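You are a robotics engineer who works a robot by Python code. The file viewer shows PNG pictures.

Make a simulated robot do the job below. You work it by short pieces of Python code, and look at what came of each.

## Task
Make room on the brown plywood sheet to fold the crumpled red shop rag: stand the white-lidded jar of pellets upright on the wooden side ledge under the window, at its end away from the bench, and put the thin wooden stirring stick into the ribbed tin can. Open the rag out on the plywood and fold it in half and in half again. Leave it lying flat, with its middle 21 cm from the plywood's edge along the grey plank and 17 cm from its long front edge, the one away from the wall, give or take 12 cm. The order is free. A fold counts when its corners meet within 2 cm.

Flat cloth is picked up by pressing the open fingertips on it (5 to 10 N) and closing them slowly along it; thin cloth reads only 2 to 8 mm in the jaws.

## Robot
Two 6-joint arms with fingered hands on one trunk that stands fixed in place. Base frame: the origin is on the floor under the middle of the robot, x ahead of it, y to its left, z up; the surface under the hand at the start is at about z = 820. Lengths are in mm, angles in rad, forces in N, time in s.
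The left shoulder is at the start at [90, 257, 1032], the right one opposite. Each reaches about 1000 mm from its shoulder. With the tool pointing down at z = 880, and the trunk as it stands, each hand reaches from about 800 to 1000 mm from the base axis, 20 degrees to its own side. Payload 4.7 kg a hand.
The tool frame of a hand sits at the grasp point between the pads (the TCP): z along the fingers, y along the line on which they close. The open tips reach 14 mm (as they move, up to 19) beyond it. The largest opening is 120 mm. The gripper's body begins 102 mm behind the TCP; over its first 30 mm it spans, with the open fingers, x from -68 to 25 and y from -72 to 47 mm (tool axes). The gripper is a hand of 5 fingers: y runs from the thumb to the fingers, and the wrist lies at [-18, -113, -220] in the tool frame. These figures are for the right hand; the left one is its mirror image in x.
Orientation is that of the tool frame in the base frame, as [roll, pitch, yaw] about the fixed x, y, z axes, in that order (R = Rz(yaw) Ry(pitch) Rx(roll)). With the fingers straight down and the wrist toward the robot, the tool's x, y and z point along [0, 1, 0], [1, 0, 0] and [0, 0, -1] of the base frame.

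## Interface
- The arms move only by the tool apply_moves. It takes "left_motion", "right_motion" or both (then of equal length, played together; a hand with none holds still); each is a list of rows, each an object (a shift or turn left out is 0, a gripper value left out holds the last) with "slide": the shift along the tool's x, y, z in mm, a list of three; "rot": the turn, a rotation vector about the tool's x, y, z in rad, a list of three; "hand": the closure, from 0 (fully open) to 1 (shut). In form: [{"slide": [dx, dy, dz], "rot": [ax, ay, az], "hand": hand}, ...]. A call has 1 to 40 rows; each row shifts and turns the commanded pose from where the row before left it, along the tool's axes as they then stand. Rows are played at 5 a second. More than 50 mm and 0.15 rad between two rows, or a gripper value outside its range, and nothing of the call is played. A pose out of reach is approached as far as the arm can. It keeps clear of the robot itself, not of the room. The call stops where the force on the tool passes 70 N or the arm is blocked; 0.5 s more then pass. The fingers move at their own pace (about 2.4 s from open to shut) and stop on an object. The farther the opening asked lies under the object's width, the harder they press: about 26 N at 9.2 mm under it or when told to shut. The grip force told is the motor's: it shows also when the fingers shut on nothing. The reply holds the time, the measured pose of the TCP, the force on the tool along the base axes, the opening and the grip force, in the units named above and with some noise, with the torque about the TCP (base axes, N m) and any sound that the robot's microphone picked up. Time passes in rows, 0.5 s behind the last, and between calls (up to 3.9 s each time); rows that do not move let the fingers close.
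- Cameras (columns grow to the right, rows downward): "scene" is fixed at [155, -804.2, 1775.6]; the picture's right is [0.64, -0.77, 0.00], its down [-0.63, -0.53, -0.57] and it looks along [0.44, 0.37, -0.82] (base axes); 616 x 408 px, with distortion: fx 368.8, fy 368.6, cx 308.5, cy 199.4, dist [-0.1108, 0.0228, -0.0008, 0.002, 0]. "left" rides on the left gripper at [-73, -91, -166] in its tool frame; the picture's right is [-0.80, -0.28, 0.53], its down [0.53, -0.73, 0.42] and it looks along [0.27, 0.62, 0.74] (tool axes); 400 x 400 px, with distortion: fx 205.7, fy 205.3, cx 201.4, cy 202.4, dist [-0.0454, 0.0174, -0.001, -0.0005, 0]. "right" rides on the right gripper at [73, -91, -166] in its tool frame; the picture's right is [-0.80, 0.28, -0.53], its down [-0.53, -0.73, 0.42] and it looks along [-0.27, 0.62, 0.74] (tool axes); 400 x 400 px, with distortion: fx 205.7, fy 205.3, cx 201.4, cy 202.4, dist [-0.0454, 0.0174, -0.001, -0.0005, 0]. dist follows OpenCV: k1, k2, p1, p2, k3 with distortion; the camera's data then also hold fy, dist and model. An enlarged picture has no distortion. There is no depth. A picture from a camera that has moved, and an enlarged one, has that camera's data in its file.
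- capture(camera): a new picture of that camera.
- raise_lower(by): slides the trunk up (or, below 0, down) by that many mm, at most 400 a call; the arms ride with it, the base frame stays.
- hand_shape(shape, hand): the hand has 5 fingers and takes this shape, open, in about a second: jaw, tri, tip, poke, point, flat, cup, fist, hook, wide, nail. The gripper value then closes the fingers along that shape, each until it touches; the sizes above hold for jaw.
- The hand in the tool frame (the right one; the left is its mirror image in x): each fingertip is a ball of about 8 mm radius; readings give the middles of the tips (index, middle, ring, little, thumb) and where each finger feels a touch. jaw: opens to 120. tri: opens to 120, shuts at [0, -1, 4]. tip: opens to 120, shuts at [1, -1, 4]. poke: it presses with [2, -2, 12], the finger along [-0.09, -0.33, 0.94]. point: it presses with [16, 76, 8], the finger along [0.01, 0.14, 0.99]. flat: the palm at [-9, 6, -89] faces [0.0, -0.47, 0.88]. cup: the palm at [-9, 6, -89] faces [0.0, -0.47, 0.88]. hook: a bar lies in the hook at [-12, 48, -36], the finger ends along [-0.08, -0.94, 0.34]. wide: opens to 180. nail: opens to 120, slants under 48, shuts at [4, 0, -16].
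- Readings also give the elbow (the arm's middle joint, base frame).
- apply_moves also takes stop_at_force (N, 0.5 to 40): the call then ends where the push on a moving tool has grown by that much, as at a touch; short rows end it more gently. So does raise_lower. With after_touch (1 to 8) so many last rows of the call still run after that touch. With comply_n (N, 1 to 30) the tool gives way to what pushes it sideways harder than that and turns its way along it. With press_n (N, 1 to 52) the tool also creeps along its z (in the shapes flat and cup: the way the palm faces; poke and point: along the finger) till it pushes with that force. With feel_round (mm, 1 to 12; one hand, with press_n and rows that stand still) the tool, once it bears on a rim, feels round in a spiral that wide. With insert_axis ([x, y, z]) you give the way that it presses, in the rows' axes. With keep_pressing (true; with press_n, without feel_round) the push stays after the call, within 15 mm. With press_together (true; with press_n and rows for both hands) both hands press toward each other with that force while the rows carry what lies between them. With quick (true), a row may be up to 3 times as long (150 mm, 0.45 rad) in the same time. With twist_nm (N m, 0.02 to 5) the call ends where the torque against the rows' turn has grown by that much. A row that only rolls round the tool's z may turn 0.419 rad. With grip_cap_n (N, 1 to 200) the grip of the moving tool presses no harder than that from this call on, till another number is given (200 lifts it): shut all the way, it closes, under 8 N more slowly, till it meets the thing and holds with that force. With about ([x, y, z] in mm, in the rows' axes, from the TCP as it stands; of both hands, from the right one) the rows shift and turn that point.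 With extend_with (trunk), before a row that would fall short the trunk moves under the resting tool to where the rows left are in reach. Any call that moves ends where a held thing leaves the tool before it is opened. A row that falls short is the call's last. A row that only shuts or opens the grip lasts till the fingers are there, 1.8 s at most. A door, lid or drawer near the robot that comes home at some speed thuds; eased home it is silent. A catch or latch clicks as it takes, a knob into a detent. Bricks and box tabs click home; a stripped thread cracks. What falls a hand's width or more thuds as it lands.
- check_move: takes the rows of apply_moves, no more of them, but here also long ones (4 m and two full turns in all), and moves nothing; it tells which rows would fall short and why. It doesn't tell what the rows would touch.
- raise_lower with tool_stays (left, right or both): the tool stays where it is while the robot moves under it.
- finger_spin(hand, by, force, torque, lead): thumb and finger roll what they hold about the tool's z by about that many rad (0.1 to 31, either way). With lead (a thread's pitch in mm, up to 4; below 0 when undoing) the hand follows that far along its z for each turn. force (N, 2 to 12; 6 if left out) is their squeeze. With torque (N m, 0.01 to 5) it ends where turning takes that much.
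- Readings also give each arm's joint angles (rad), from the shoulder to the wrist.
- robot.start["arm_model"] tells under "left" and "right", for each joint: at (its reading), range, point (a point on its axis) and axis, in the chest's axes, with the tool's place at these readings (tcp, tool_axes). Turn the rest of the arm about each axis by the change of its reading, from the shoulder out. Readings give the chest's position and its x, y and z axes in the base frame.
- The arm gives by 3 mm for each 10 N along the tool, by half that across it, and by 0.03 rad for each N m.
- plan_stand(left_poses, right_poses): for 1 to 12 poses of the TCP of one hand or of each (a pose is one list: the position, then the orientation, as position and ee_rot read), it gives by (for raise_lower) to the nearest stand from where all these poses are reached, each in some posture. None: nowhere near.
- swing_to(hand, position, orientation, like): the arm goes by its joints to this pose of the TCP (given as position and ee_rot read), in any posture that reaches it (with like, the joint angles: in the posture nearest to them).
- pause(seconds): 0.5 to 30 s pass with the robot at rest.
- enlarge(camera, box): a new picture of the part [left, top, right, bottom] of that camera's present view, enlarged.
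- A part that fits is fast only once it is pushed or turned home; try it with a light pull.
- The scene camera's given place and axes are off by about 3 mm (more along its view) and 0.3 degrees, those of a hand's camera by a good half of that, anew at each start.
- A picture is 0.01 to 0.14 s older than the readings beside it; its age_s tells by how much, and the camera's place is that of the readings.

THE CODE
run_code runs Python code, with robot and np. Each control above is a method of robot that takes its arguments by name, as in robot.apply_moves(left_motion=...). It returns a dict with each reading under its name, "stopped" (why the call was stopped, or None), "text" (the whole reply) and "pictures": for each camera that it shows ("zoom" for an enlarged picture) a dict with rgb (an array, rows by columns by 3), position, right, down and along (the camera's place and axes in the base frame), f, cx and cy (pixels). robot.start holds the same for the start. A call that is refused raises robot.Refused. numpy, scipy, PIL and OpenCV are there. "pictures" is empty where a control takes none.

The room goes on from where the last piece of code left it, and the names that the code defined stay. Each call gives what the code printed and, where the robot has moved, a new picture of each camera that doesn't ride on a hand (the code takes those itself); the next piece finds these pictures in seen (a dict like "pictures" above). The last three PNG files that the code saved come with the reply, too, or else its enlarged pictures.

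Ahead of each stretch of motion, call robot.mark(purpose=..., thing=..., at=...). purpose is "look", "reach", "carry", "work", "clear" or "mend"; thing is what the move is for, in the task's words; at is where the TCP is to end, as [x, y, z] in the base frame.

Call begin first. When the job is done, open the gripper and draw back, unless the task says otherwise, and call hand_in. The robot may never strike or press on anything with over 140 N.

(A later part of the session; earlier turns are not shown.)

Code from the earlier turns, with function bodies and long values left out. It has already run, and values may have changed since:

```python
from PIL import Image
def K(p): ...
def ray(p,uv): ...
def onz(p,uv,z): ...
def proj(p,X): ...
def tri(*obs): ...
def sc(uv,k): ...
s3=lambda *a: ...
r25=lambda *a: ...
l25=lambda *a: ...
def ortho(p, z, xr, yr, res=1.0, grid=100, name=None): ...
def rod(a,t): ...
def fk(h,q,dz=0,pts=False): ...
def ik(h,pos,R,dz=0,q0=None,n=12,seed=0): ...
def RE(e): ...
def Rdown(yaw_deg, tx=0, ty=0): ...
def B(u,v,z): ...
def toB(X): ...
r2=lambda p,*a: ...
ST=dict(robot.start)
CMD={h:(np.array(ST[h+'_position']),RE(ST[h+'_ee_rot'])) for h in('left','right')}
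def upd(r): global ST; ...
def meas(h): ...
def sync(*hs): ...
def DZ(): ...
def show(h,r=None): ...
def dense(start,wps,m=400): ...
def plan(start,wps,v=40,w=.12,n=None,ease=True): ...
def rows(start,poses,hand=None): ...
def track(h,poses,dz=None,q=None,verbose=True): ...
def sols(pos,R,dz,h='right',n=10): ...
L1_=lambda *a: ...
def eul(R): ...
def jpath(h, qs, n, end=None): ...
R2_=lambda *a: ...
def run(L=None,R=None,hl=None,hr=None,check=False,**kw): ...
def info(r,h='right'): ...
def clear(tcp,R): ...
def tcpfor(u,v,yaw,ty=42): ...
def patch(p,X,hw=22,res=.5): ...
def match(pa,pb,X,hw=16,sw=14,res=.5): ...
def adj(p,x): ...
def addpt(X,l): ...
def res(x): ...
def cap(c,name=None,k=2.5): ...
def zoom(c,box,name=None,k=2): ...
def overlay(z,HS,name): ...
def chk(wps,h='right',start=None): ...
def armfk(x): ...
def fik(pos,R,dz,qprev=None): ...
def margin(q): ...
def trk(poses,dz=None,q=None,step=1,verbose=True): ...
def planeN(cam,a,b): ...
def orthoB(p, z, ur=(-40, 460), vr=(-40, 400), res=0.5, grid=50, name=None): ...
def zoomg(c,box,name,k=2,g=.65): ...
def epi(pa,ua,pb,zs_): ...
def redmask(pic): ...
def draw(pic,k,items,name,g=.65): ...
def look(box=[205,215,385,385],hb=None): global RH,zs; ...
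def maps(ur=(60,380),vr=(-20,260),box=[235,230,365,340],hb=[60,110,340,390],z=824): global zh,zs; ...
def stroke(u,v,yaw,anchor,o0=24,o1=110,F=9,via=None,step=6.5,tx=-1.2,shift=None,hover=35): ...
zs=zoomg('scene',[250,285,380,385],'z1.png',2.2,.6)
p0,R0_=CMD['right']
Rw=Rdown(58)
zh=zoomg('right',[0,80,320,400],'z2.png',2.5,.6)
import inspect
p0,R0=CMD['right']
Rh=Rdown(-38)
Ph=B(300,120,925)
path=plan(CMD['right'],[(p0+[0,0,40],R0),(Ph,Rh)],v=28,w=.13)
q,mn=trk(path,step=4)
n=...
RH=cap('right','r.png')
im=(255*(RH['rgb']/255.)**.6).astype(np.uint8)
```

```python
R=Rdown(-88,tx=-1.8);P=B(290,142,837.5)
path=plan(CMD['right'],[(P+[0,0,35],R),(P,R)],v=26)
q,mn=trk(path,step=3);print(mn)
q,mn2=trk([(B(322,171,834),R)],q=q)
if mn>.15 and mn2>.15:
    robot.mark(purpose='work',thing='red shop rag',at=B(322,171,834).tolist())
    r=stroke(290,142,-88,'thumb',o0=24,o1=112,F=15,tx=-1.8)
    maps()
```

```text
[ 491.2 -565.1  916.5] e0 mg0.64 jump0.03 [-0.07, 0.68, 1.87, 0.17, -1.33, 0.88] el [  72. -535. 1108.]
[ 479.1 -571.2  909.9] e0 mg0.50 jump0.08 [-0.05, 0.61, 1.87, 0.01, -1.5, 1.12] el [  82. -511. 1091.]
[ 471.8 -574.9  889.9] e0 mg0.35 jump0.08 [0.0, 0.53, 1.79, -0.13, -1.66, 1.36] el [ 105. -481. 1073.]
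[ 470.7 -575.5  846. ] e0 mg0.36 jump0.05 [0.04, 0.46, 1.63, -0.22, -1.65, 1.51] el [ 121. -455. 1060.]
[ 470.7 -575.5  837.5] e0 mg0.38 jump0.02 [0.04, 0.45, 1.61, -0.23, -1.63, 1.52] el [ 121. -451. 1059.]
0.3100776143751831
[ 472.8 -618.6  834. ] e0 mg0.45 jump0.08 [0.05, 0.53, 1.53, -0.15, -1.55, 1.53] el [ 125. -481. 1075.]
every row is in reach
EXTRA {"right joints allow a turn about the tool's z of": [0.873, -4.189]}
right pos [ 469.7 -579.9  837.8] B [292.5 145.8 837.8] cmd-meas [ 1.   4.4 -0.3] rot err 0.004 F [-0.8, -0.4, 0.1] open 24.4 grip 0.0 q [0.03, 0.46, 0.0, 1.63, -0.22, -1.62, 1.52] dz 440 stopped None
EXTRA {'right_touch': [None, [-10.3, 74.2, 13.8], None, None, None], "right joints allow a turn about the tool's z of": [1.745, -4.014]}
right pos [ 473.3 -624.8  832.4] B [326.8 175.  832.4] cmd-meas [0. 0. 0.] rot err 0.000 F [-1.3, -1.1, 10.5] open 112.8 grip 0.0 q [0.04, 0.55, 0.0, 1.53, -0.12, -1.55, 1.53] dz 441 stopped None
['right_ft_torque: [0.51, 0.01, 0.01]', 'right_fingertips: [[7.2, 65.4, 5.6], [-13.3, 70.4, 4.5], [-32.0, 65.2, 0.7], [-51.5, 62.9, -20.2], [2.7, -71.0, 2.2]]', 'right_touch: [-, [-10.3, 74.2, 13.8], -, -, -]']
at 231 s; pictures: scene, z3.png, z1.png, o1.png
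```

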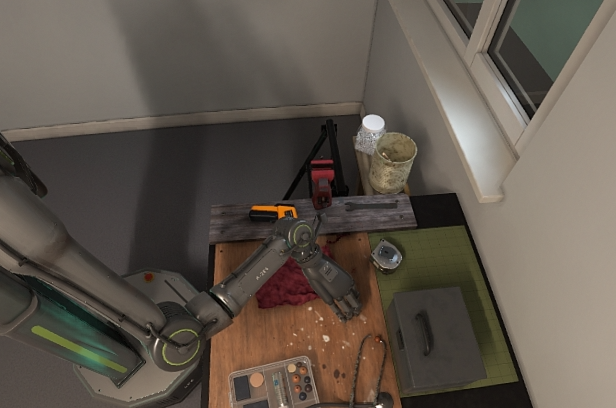

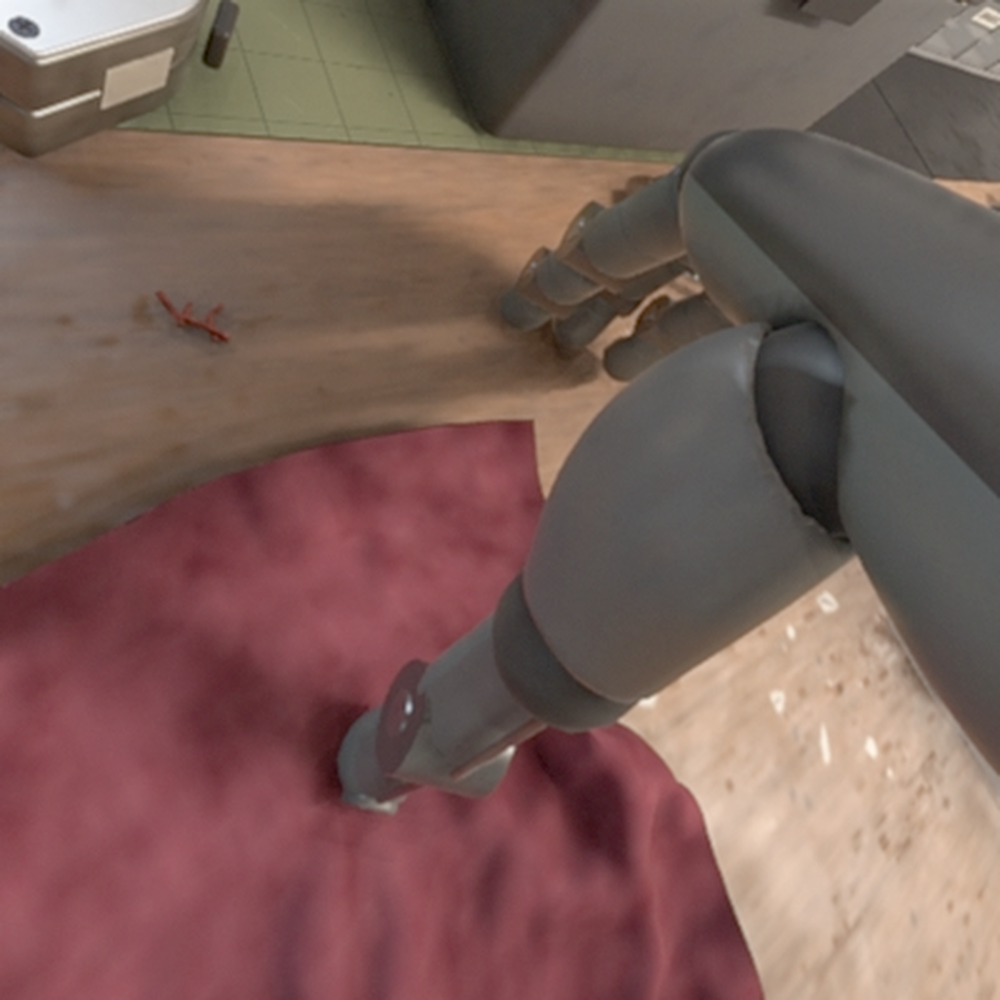

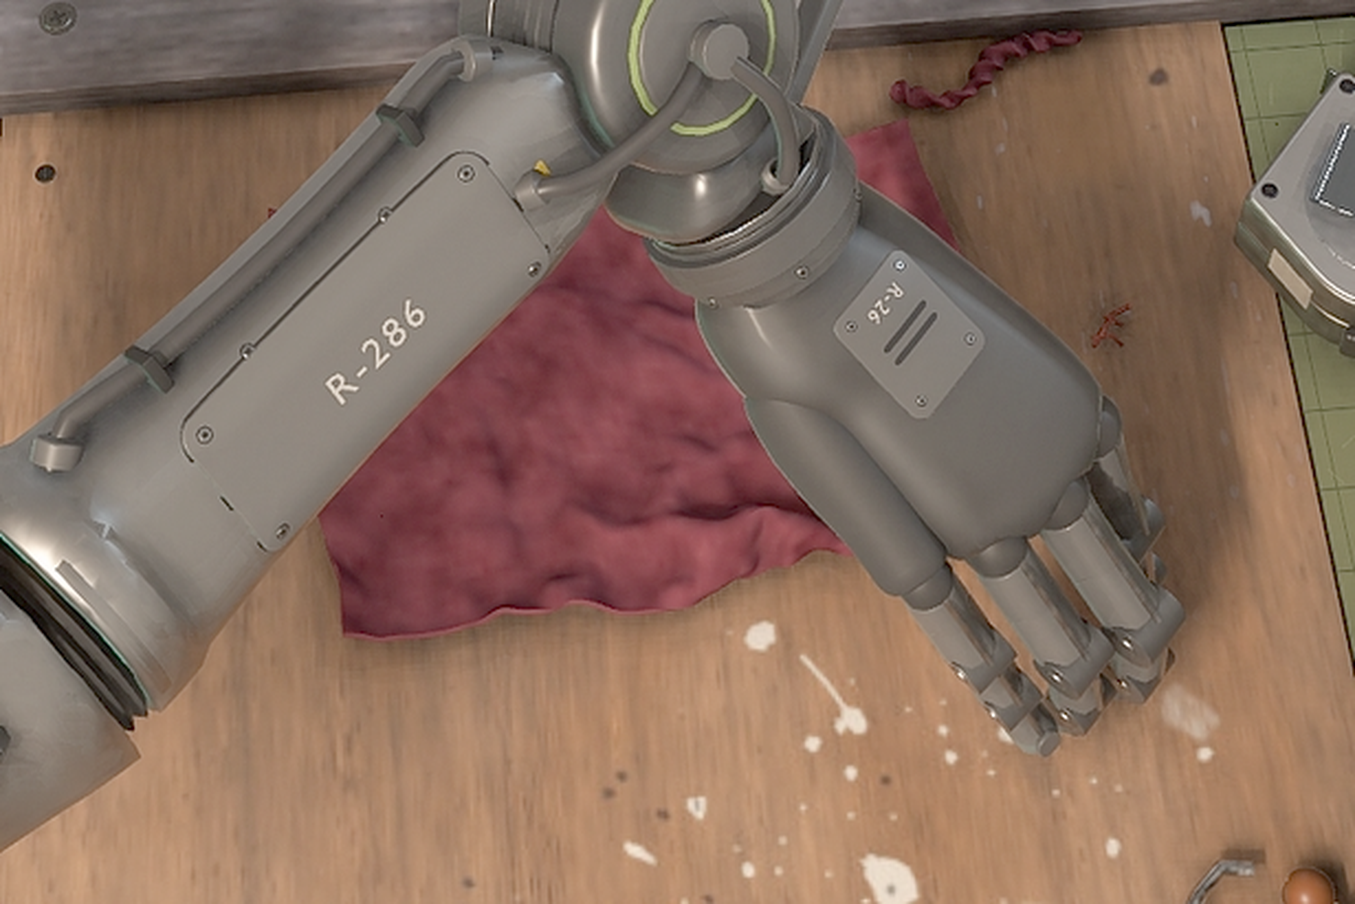

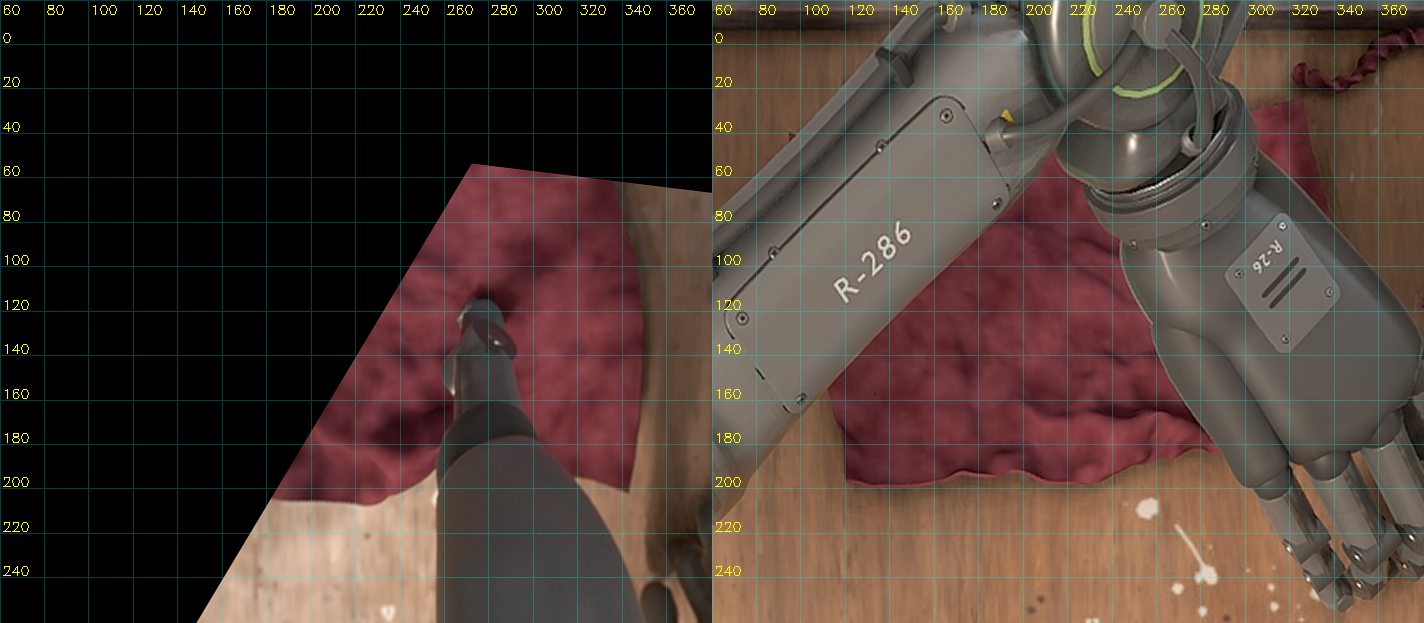

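```python
p0,R0=CMD['right']
Rh=Rdown(-40);Ph=B(338,112,890)
path=plan(CMD['right'],[(p0+[0,0,35],R0),(Ph,Rh)],v=24,w=.12)
q,mn=trk(path,step=4);print(mn,len(path))
if run(R=path,check=True):
    robot.mark(purpose='reach',thing='red shop rag',at=Ph.tolist())
    n=len(path)
    r=run(R=path,hr=[1-112/120]*2+list(np.linspace(1-112/120,1-40/120,n-2)))
    sync('right');maps()
```

```text
[ 473.3 -624.8  840.1] e0 mg0.45 jump0.01 [0.05, 0.55, 1.53, -0.11, -1.55, 1.53] el [ 124. -490. 1081.]
[ 479.5 -620.5  880.9] e0 mg0.52 jump0.08 [-0.01, 0.63, 1.69, -0.0, -1.49, 1.32] el [  99. -518. 1098.]
[ 512.4 -597.5  889.7] e0 mg0.75 jump0.10 [-0.02, 0.67, 1.7, 0.15, -1.26, 0.96] el [  94. -531. 1107.]
[ 525.8 -588.2  890. ] e0 mg0.81 jump0.04 [-0.01, 0.67, 1.69, 0.21, -1.2, 0.84] el [ 100. -532. 1108.]
0.408023578019191 11
every row is in reach
EXTRA {"right joints allow a turn about the tool's z of": [1.396, -3.316]}
right pos [ 525.3 -586.7  886.6] B [336.6 111.3 886.6] cmd-meas [ 0.5 -1.5  3.4] rot err 0.019 F [-0.4, 0.8, -0.6] open 39.2 grip 0.0 q [-0.01, 0.65, 0.0, 1.71, 0.17, -1.22, 0.84] dz 441 stopped None
at 234 s; pictures: scene, z3.png, z1.png, o1.png
```

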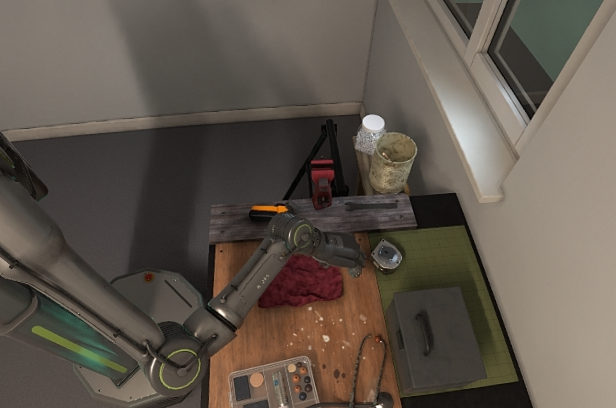

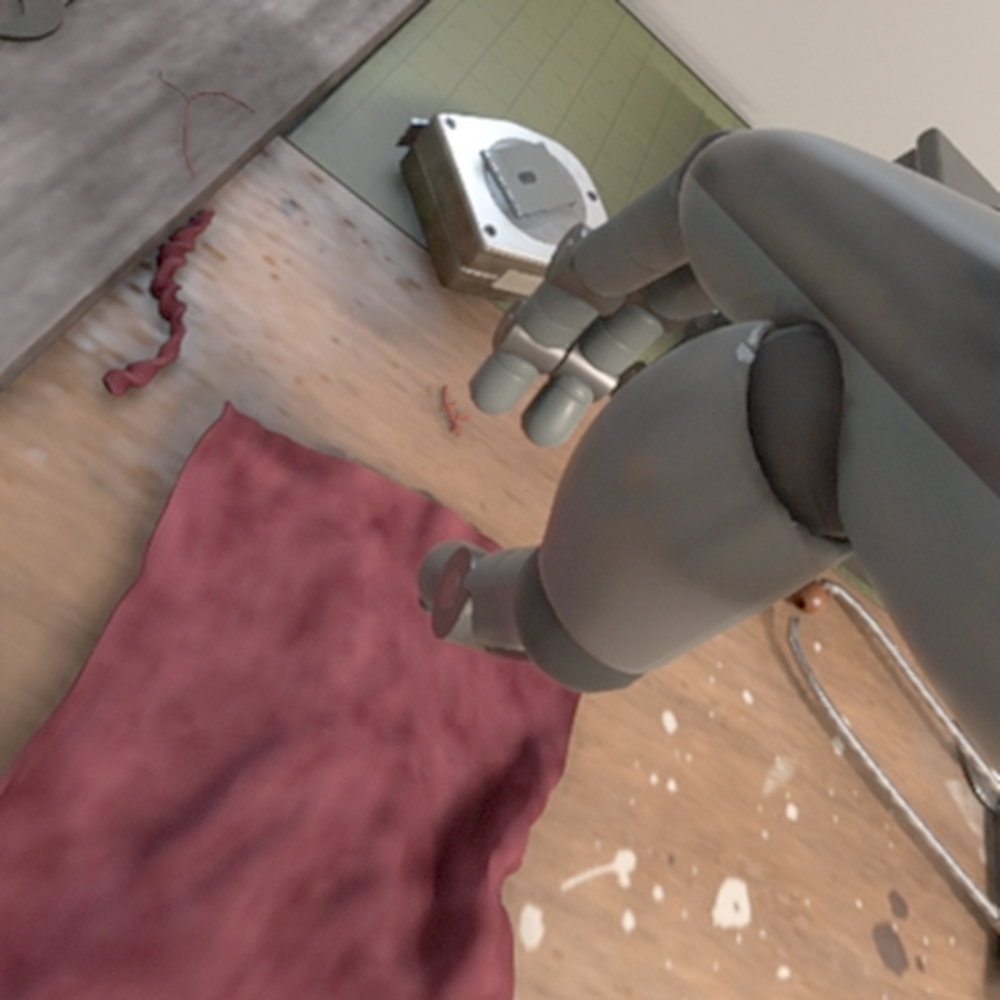

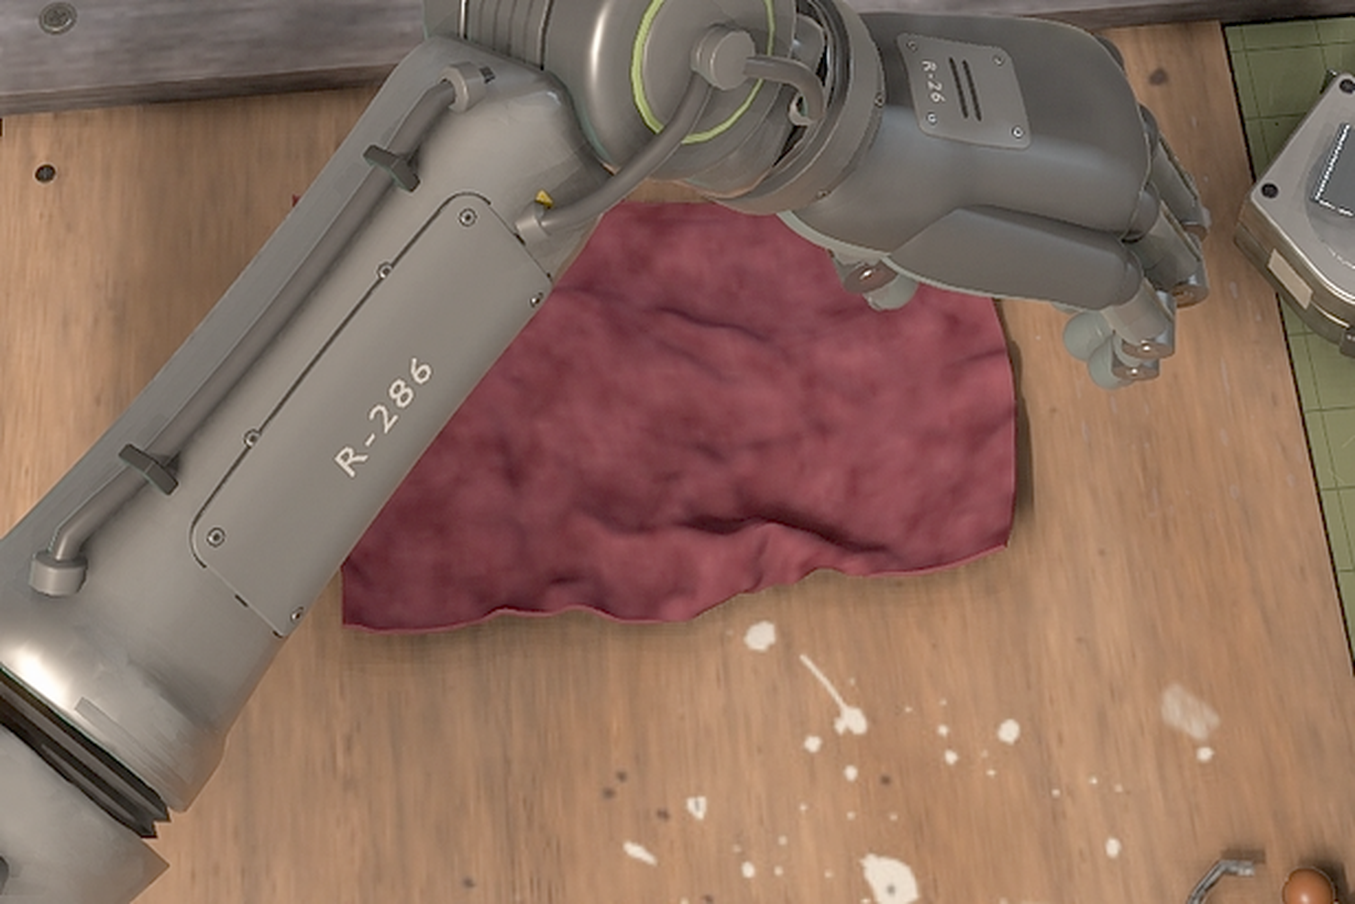

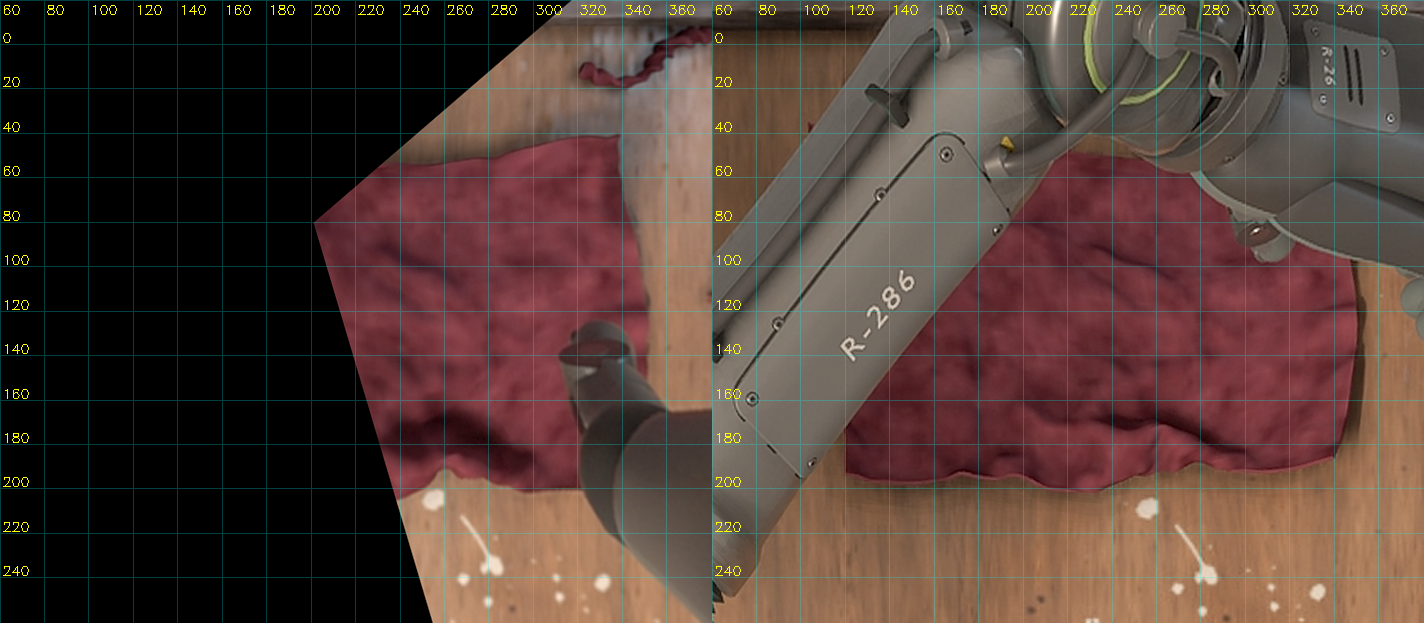

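```python
R=Rdown(-45,tx=-1.5);P=B(349,115,837.5)
path=plan(CMD['right'],[(P+[0,0,22],R),(P,R)],v=18)
robot.mark(purpose='reach',thing='red shop rag',at=P.tolist())
r=run(R=path,hr=1-32/120)
if not (r['stopped'] or r['short']):
    ps=[CMD['right']]*16
    hs=[1-32/120]*4+list(np.linspace(1-32/120,1,11)[1:])+[1,1]
    r=run(R=ps,hr=hs,press_n=6);info(r)
maps()
```

```text
EXTRA {"right joints allow a turn about the tool's z of": [2.443, -2.443]}
right pos [ 532.1 -595.4  836.4] B [347.5 112.6 836.4] cmd-meas [-0.6 -2.7  1.1] rot err 0.010 F [-0.2, 0.5, 2.7] open 30.6 grip 0.0 q [0.01, 0.58, 0.0, 1.55, 0.08, -1.1, 0.9] dz 441 stopped None
EXTRA {'left_mean force': [-0.13, -0.01, -0.03], 'right_mean force': [0.2, -0.45, 5.27], "right joints allow a turn about the tool's z of": [2.443, -2.443]}
right pos [ 533.7 -596.8  832.2] B [349.7 112.5 832.2] cmd-meas [0. 0. 0.] rot err 0.000 F [0.2, -0.8, 5.9] open 4.5 grip 26.0 q [0.01, 0.58, 0.0, 1.54, 0.07, -1.09, 0.9] dz 440 stopped None
['right_ft_torque: [0.01, -0.11, 0.0]', 'right_fingertips: [[6.4, 7.6, 3.9], [-13.0, 8.1, 3.4], [-32.8, 5.7, 0.8], [-51.1, 8.0, -14.6], [-0.1, 3.5, -1.6]]']
at 241 s; pictures: scene, z3.png, z1.png, o1.png
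```

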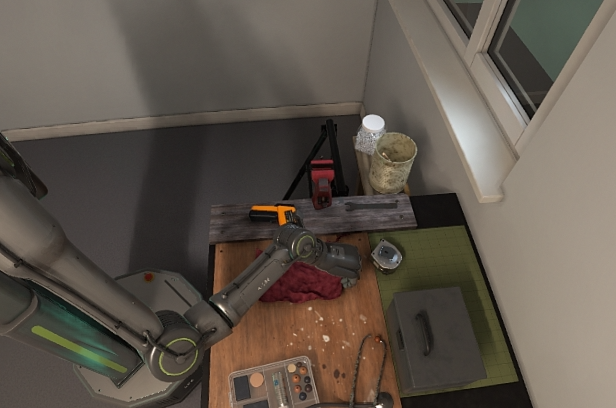

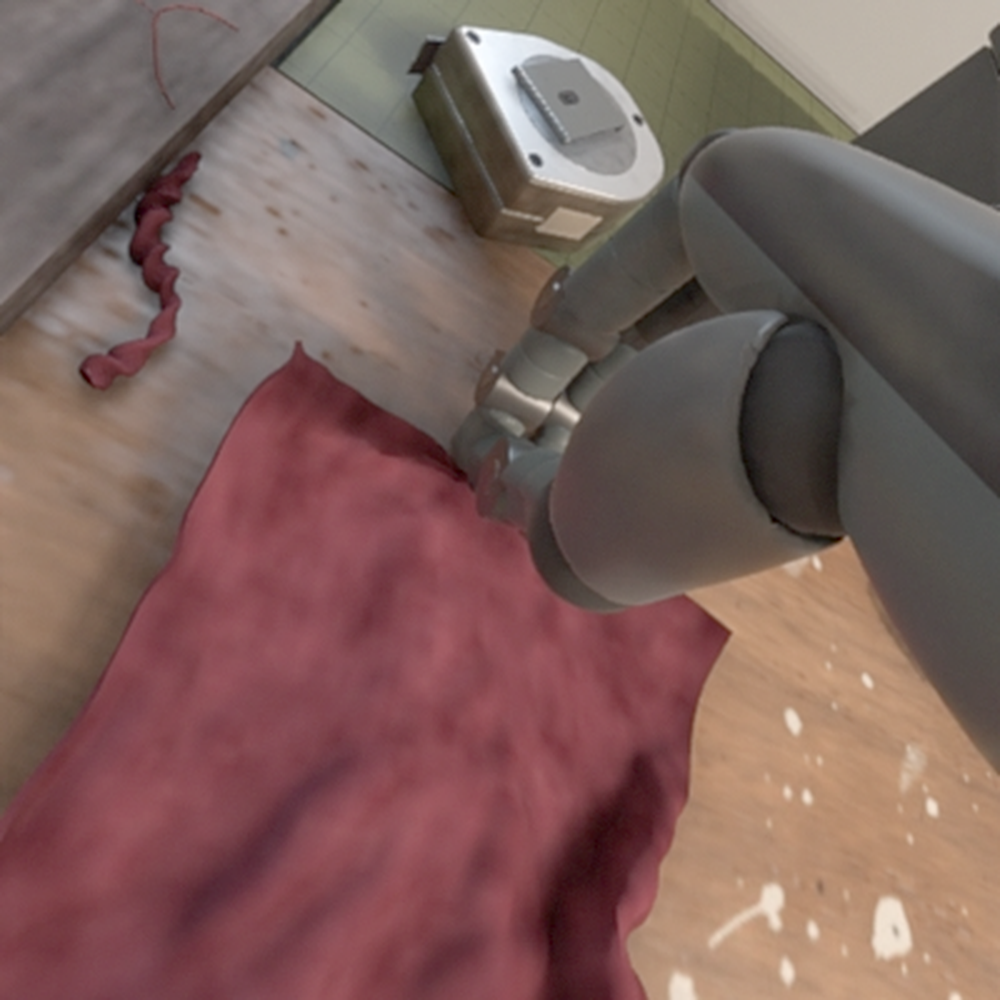

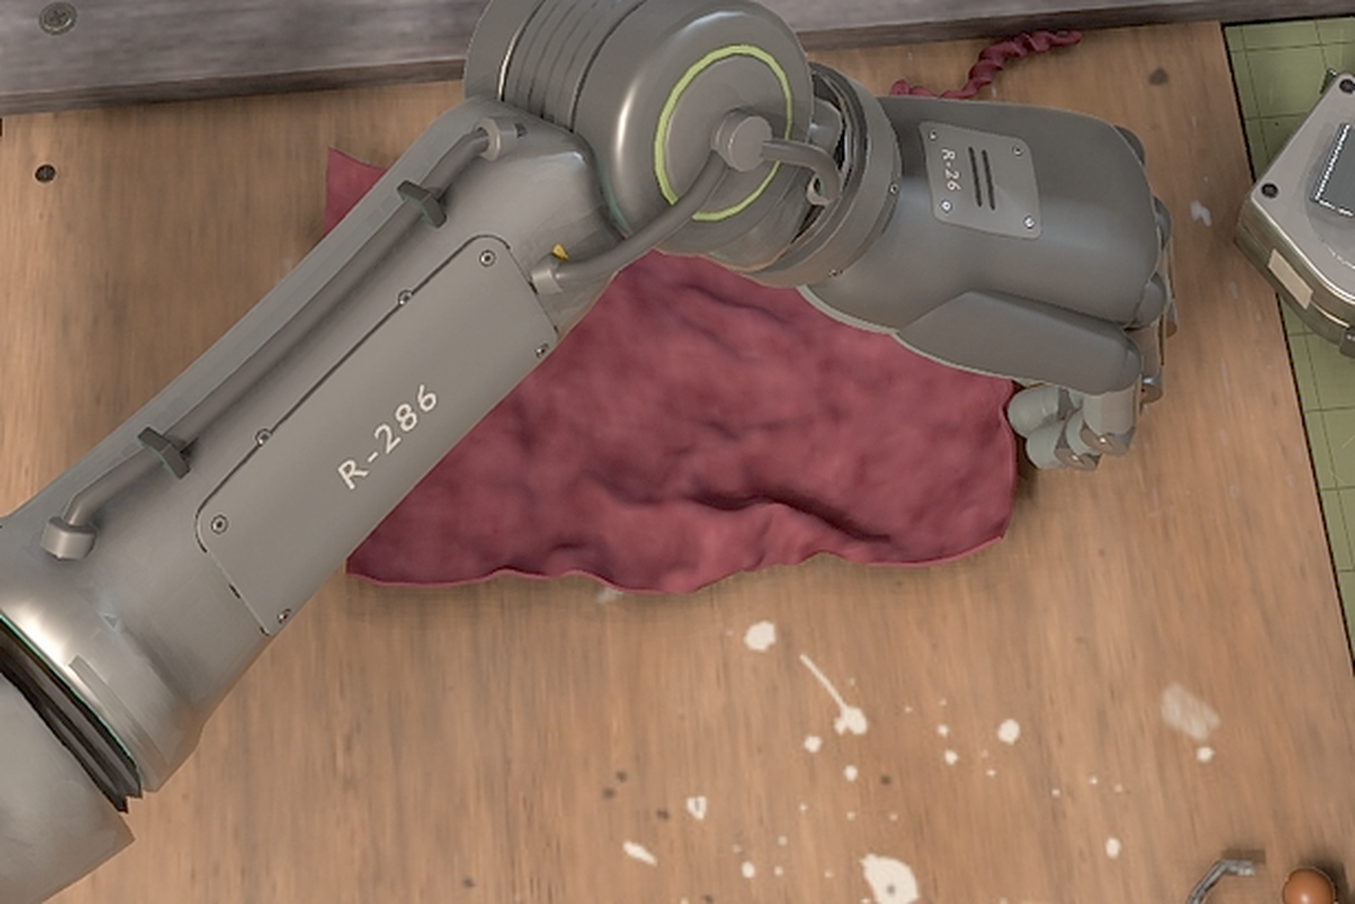

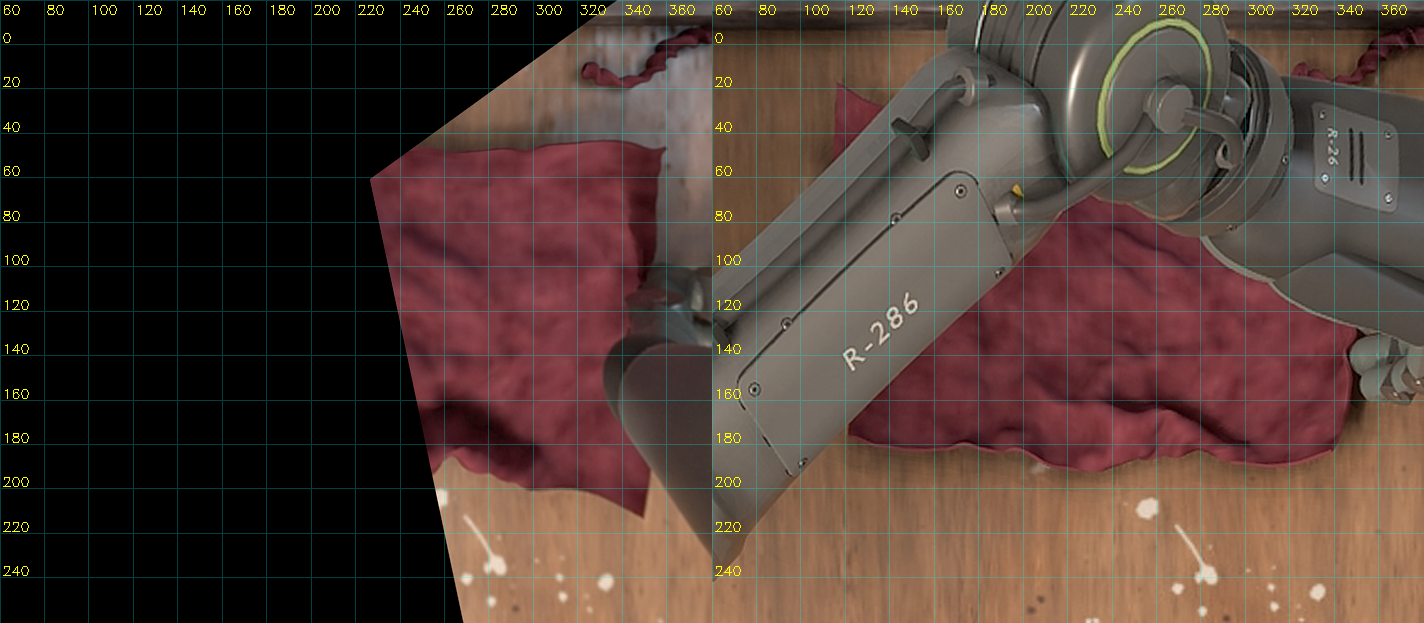

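```python
XA,e=tri((zh,(730/2.5,632/2.5)),(zs,(1003/2.2,536/2.2)));print('A',toB(XA),e)
def vline(u): return 113+(u-349)*14/230
w1=[(B(342,vline(342),852),Rdown(-46,tx=-2)),(B(312,vline(312),888),Rdown(-47,tx=-6)),(B(272,vline(272),916),Rdown(-48,tx=-12)),(B(228,vline(228),922),Rdown(-48,tx=-18))]
w2=[(B(180,vline(180),905),Rdown(-48,tx=-24)),(B(140,vline(140),872),Rdown(-48,tx=-28)),(B(122,vline(122),845),Rdown(-48,tx=-28))]
pa=plan(CMD['right'],w1+w2,v=14)
q,mn=trk(pa,step=3);print(mn)
```

```text
A [336.9 190.4 845.9] [0.2, 0.2]
[ 532.7 -595.9  836.7] e0 mg0.92 jump0.01 [0.02, 0.58, 1.53, 0.07, -1.09, 0.9] el [ 110. -501. 1086.]
[ 520.5 -582.9  868.9] e0 mg0.81 jump0.06 [-0.02, 0.58, 1.68, 0.02, -1.19, 0.96] el [  92. -503. 1085.]
[ 501.6 -561.4  897.2] e0 mg0.67 jump0.05 [-0.08, 0.55, 1.84, -0.08, -1.27, 1.0] el [  66. -491. 1078.]
[ 478.8 -535.6  917. ] e0 mg0.53 jump0.06 [-0.15, 0.47, 1.98, -0.23, -1.3, 1.0] el [  36. -462. 1062.]
[ 452.3 -505.6  922. ] e0 mg0.44 jump0.07 [-0.23, 0.34, 2.07, -0.42, -1.24, 0.97] el [  -1. -408. 1044.]
[ 427.  -477.1  909.9] e0 mg0.43 jump0.07 [-0.32, 0.19, 2.09, -0.61, -1.09, 0.97] el [ -39. -343. 1034.]
[ 404.6 -451.8  888. ] e0 mg0.46 jump0.06 [-0.39, 0.06, 2.05, -0.8, -0.92, 1.03] el [ -68. -285. 1036.]
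[ 387.  -431.9  857.8] e0 mg0.38 jump0.04 [-0.44, -0.03, 1.96, -0.97, -0.79, 1.14] el [ -84. -248. 1041.]
[ 382.1 -426.4  845. ] e0 mg0.36 jump0.02 [-0.45, -0.04, 1.93, -1.01, -0.76, 1.19] el [ -87. -240. 1043.]
0.35843252766137196
at 241 s; pictures: none, as the robot has not moved
```

```python
ok=run(R=pa,check=True)
p1=plan(CMD['right'],w1,v=13)
robot.mark(purpose='work',thing='red shop rag',at=w1[-1][0].tolist())
r=run(R=p1,hr=1)
maps(hb=[0,100,300,400])
```

```text
every row is in reach
EXTRA {"right joints allow a turn about the tool's z of": [1.222, -3.142]}
right pos [ 451.5 -504.3  919.9] B [226.1 105.2 919.9] cmd-meas [ 1.  -1.6  2.1] rot err 0.005 F [0.0, -0.5, -0.8] open 0.2 grip 25.8 q [-0.24, 0.33, 0.0, 2.09, -0.44, -1.24, 0.97] dz 440 stopped None
at 246 s; pictures: scene, z3.png, z1.png, o1.png
```

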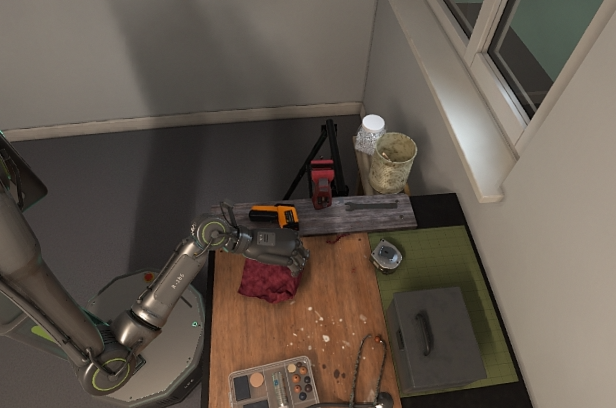

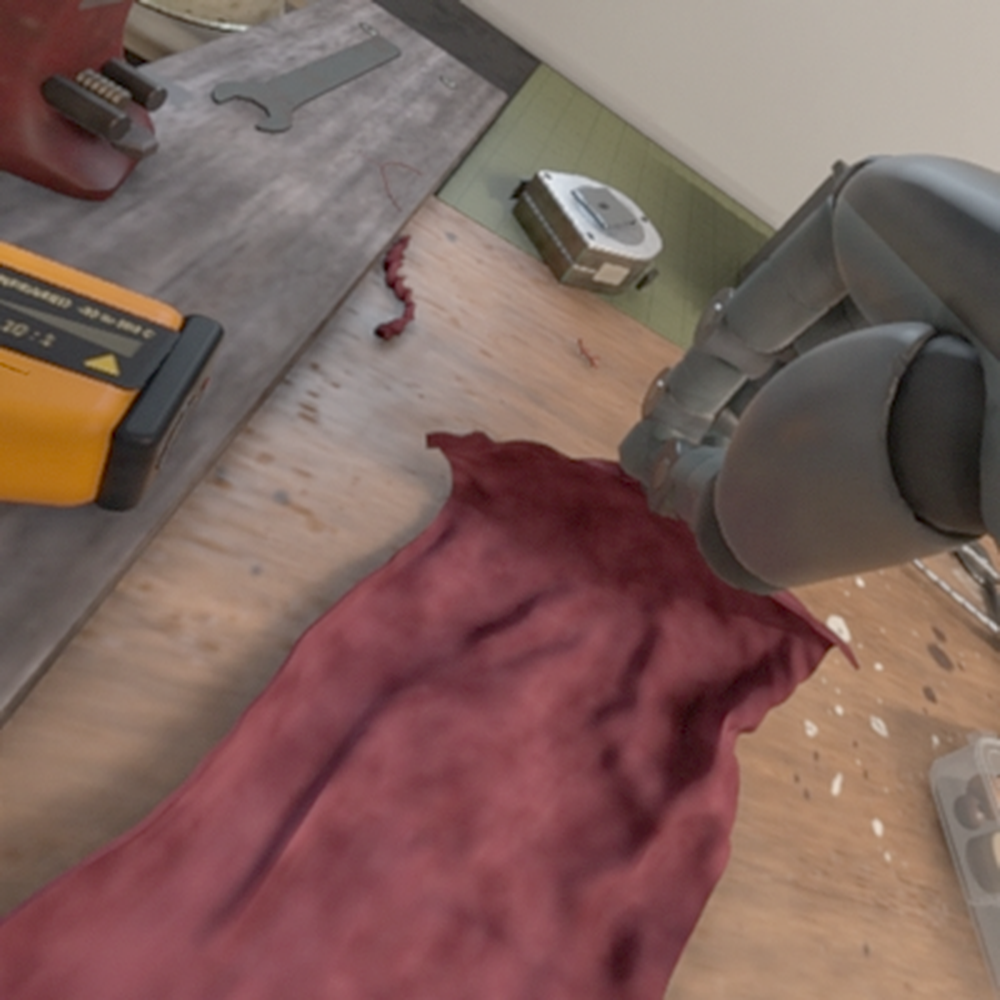

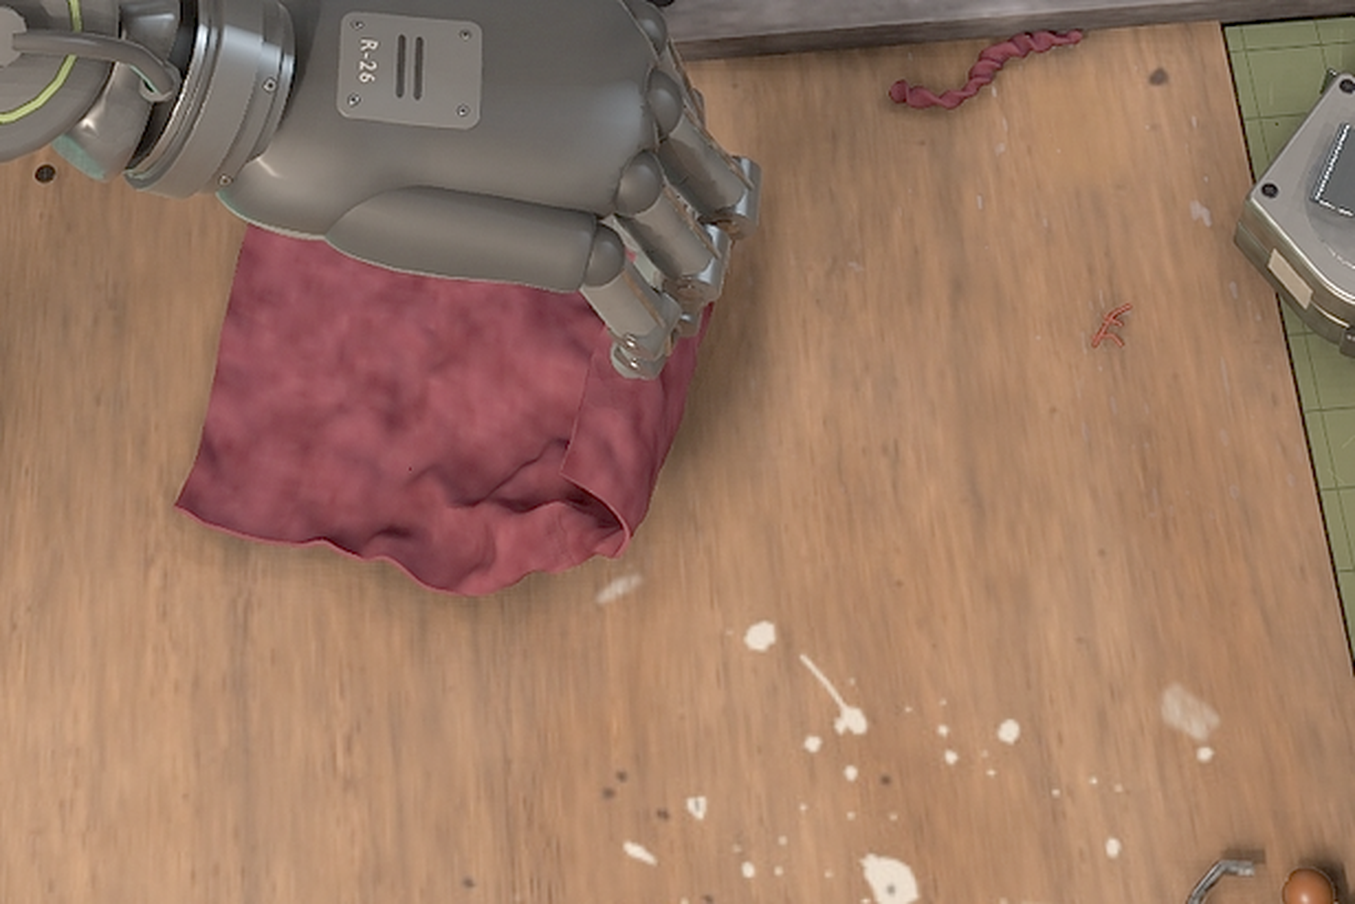

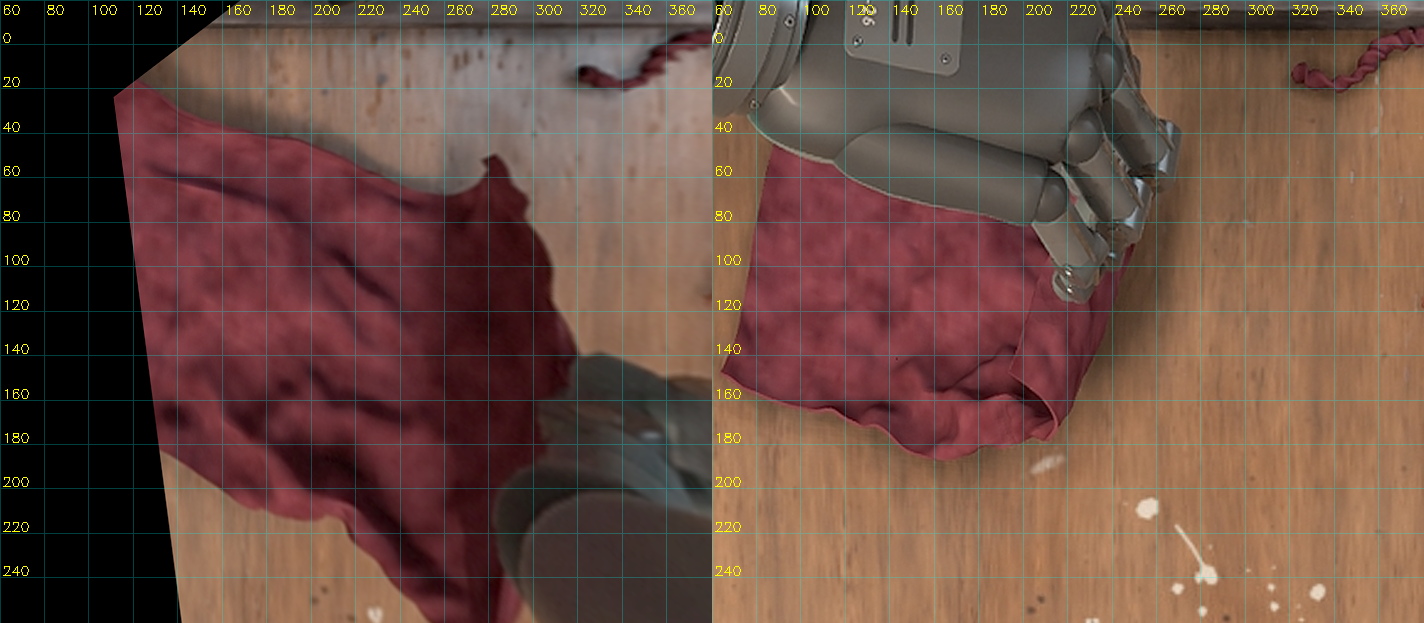

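```python
XA,e=tri((zh,(857/2.5,668/2.5)),(zs,(562/2.2,474/2.2)));print('A',toB(XA),e)
print('B on z', [toB(onz(zh,(428/2.5,435/2.5),z)) for z in (880,890,900,910)])
print('C',toB(onz(zs,(177/2.2,505/2.2),826)))
print(ST['right_fingertips'])
zA=zoomg('scene',[235,255,310,310],'z1.png',2.2,.55)
RH=cap('right','r.png')
im=(255*(RH['rgb']/255.)**.6).astype(np.uint8);Image.fromarray(im).resize((1000,1000),Image.LANCZOS).save('r.png')
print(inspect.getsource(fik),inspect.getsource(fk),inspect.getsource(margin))
print(robot.start['arm_model']['left'])
print(ST['left_joint angles'],ST['left_position'],ST['chest position'],ST['chest axes'])
```

```text
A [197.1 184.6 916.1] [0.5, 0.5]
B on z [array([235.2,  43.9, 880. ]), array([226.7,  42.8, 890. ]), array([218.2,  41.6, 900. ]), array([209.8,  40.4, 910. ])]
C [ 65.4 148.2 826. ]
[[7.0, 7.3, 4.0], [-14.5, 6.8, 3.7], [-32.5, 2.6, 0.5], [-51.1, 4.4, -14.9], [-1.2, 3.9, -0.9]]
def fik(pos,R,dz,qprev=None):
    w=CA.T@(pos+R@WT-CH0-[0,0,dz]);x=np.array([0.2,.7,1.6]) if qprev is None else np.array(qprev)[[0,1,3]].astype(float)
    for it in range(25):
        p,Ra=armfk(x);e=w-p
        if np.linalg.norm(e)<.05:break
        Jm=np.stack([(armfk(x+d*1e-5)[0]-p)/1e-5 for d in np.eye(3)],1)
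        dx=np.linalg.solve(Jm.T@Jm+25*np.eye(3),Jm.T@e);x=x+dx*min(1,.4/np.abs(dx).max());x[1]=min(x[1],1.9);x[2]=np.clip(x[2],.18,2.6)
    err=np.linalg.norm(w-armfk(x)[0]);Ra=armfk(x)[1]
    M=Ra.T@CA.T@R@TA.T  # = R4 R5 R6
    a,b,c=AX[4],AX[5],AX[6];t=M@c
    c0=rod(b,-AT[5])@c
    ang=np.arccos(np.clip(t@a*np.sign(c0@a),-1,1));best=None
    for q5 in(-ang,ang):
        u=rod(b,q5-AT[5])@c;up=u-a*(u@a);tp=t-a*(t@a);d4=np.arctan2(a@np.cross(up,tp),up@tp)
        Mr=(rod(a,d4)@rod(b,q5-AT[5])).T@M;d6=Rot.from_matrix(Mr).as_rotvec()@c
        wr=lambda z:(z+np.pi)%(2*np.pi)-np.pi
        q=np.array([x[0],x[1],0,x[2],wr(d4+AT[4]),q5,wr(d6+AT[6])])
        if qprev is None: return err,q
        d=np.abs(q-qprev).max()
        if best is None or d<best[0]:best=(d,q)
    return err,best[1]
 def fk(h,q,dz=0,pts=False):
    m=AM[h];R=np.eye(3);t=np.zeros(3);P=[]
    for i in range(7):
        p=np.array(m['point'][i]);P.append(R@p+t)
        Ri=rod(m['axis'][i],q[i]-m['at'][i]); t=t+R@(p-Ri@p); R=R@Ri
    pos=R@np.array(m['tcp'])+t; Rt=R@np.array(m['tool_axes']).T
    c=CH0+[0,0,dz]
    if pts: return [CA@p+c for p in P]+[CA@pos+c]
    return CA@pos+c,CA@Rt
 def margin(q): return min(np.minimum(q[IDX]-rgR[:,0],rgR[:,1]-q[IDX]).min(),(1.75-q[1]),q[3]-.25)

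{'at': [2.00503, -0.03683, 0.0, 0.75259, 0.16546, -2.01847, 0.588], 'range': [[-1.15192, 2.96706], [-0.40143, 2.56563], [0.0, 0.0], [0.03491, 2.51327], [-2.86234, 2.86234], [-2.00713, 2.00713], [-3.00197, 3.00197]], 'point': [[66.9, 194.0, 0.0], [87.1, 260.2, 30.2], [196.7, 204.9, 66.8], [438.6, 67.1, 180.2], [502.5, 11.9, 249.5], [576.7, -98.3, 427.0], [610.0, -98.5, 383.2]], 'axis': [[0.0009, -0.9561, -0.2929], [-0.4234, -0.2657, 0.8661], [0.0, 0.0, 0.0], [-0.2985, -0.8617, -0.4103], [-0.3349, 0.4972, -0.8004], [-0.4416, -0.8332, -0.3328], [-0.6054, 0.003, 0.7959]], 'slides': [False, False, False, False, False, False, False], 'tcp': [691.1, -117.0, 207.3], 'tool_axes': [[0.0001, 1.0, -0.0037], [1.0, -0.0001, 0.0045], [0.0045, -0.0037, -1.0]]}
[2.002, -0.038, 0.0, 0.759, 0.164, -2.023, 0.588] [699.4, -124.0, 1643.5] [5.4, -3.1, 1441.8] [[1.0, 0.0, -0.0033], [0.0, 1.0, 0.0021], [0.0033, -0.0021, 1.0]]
at 247 s; pictures: z1.png, r.png
```

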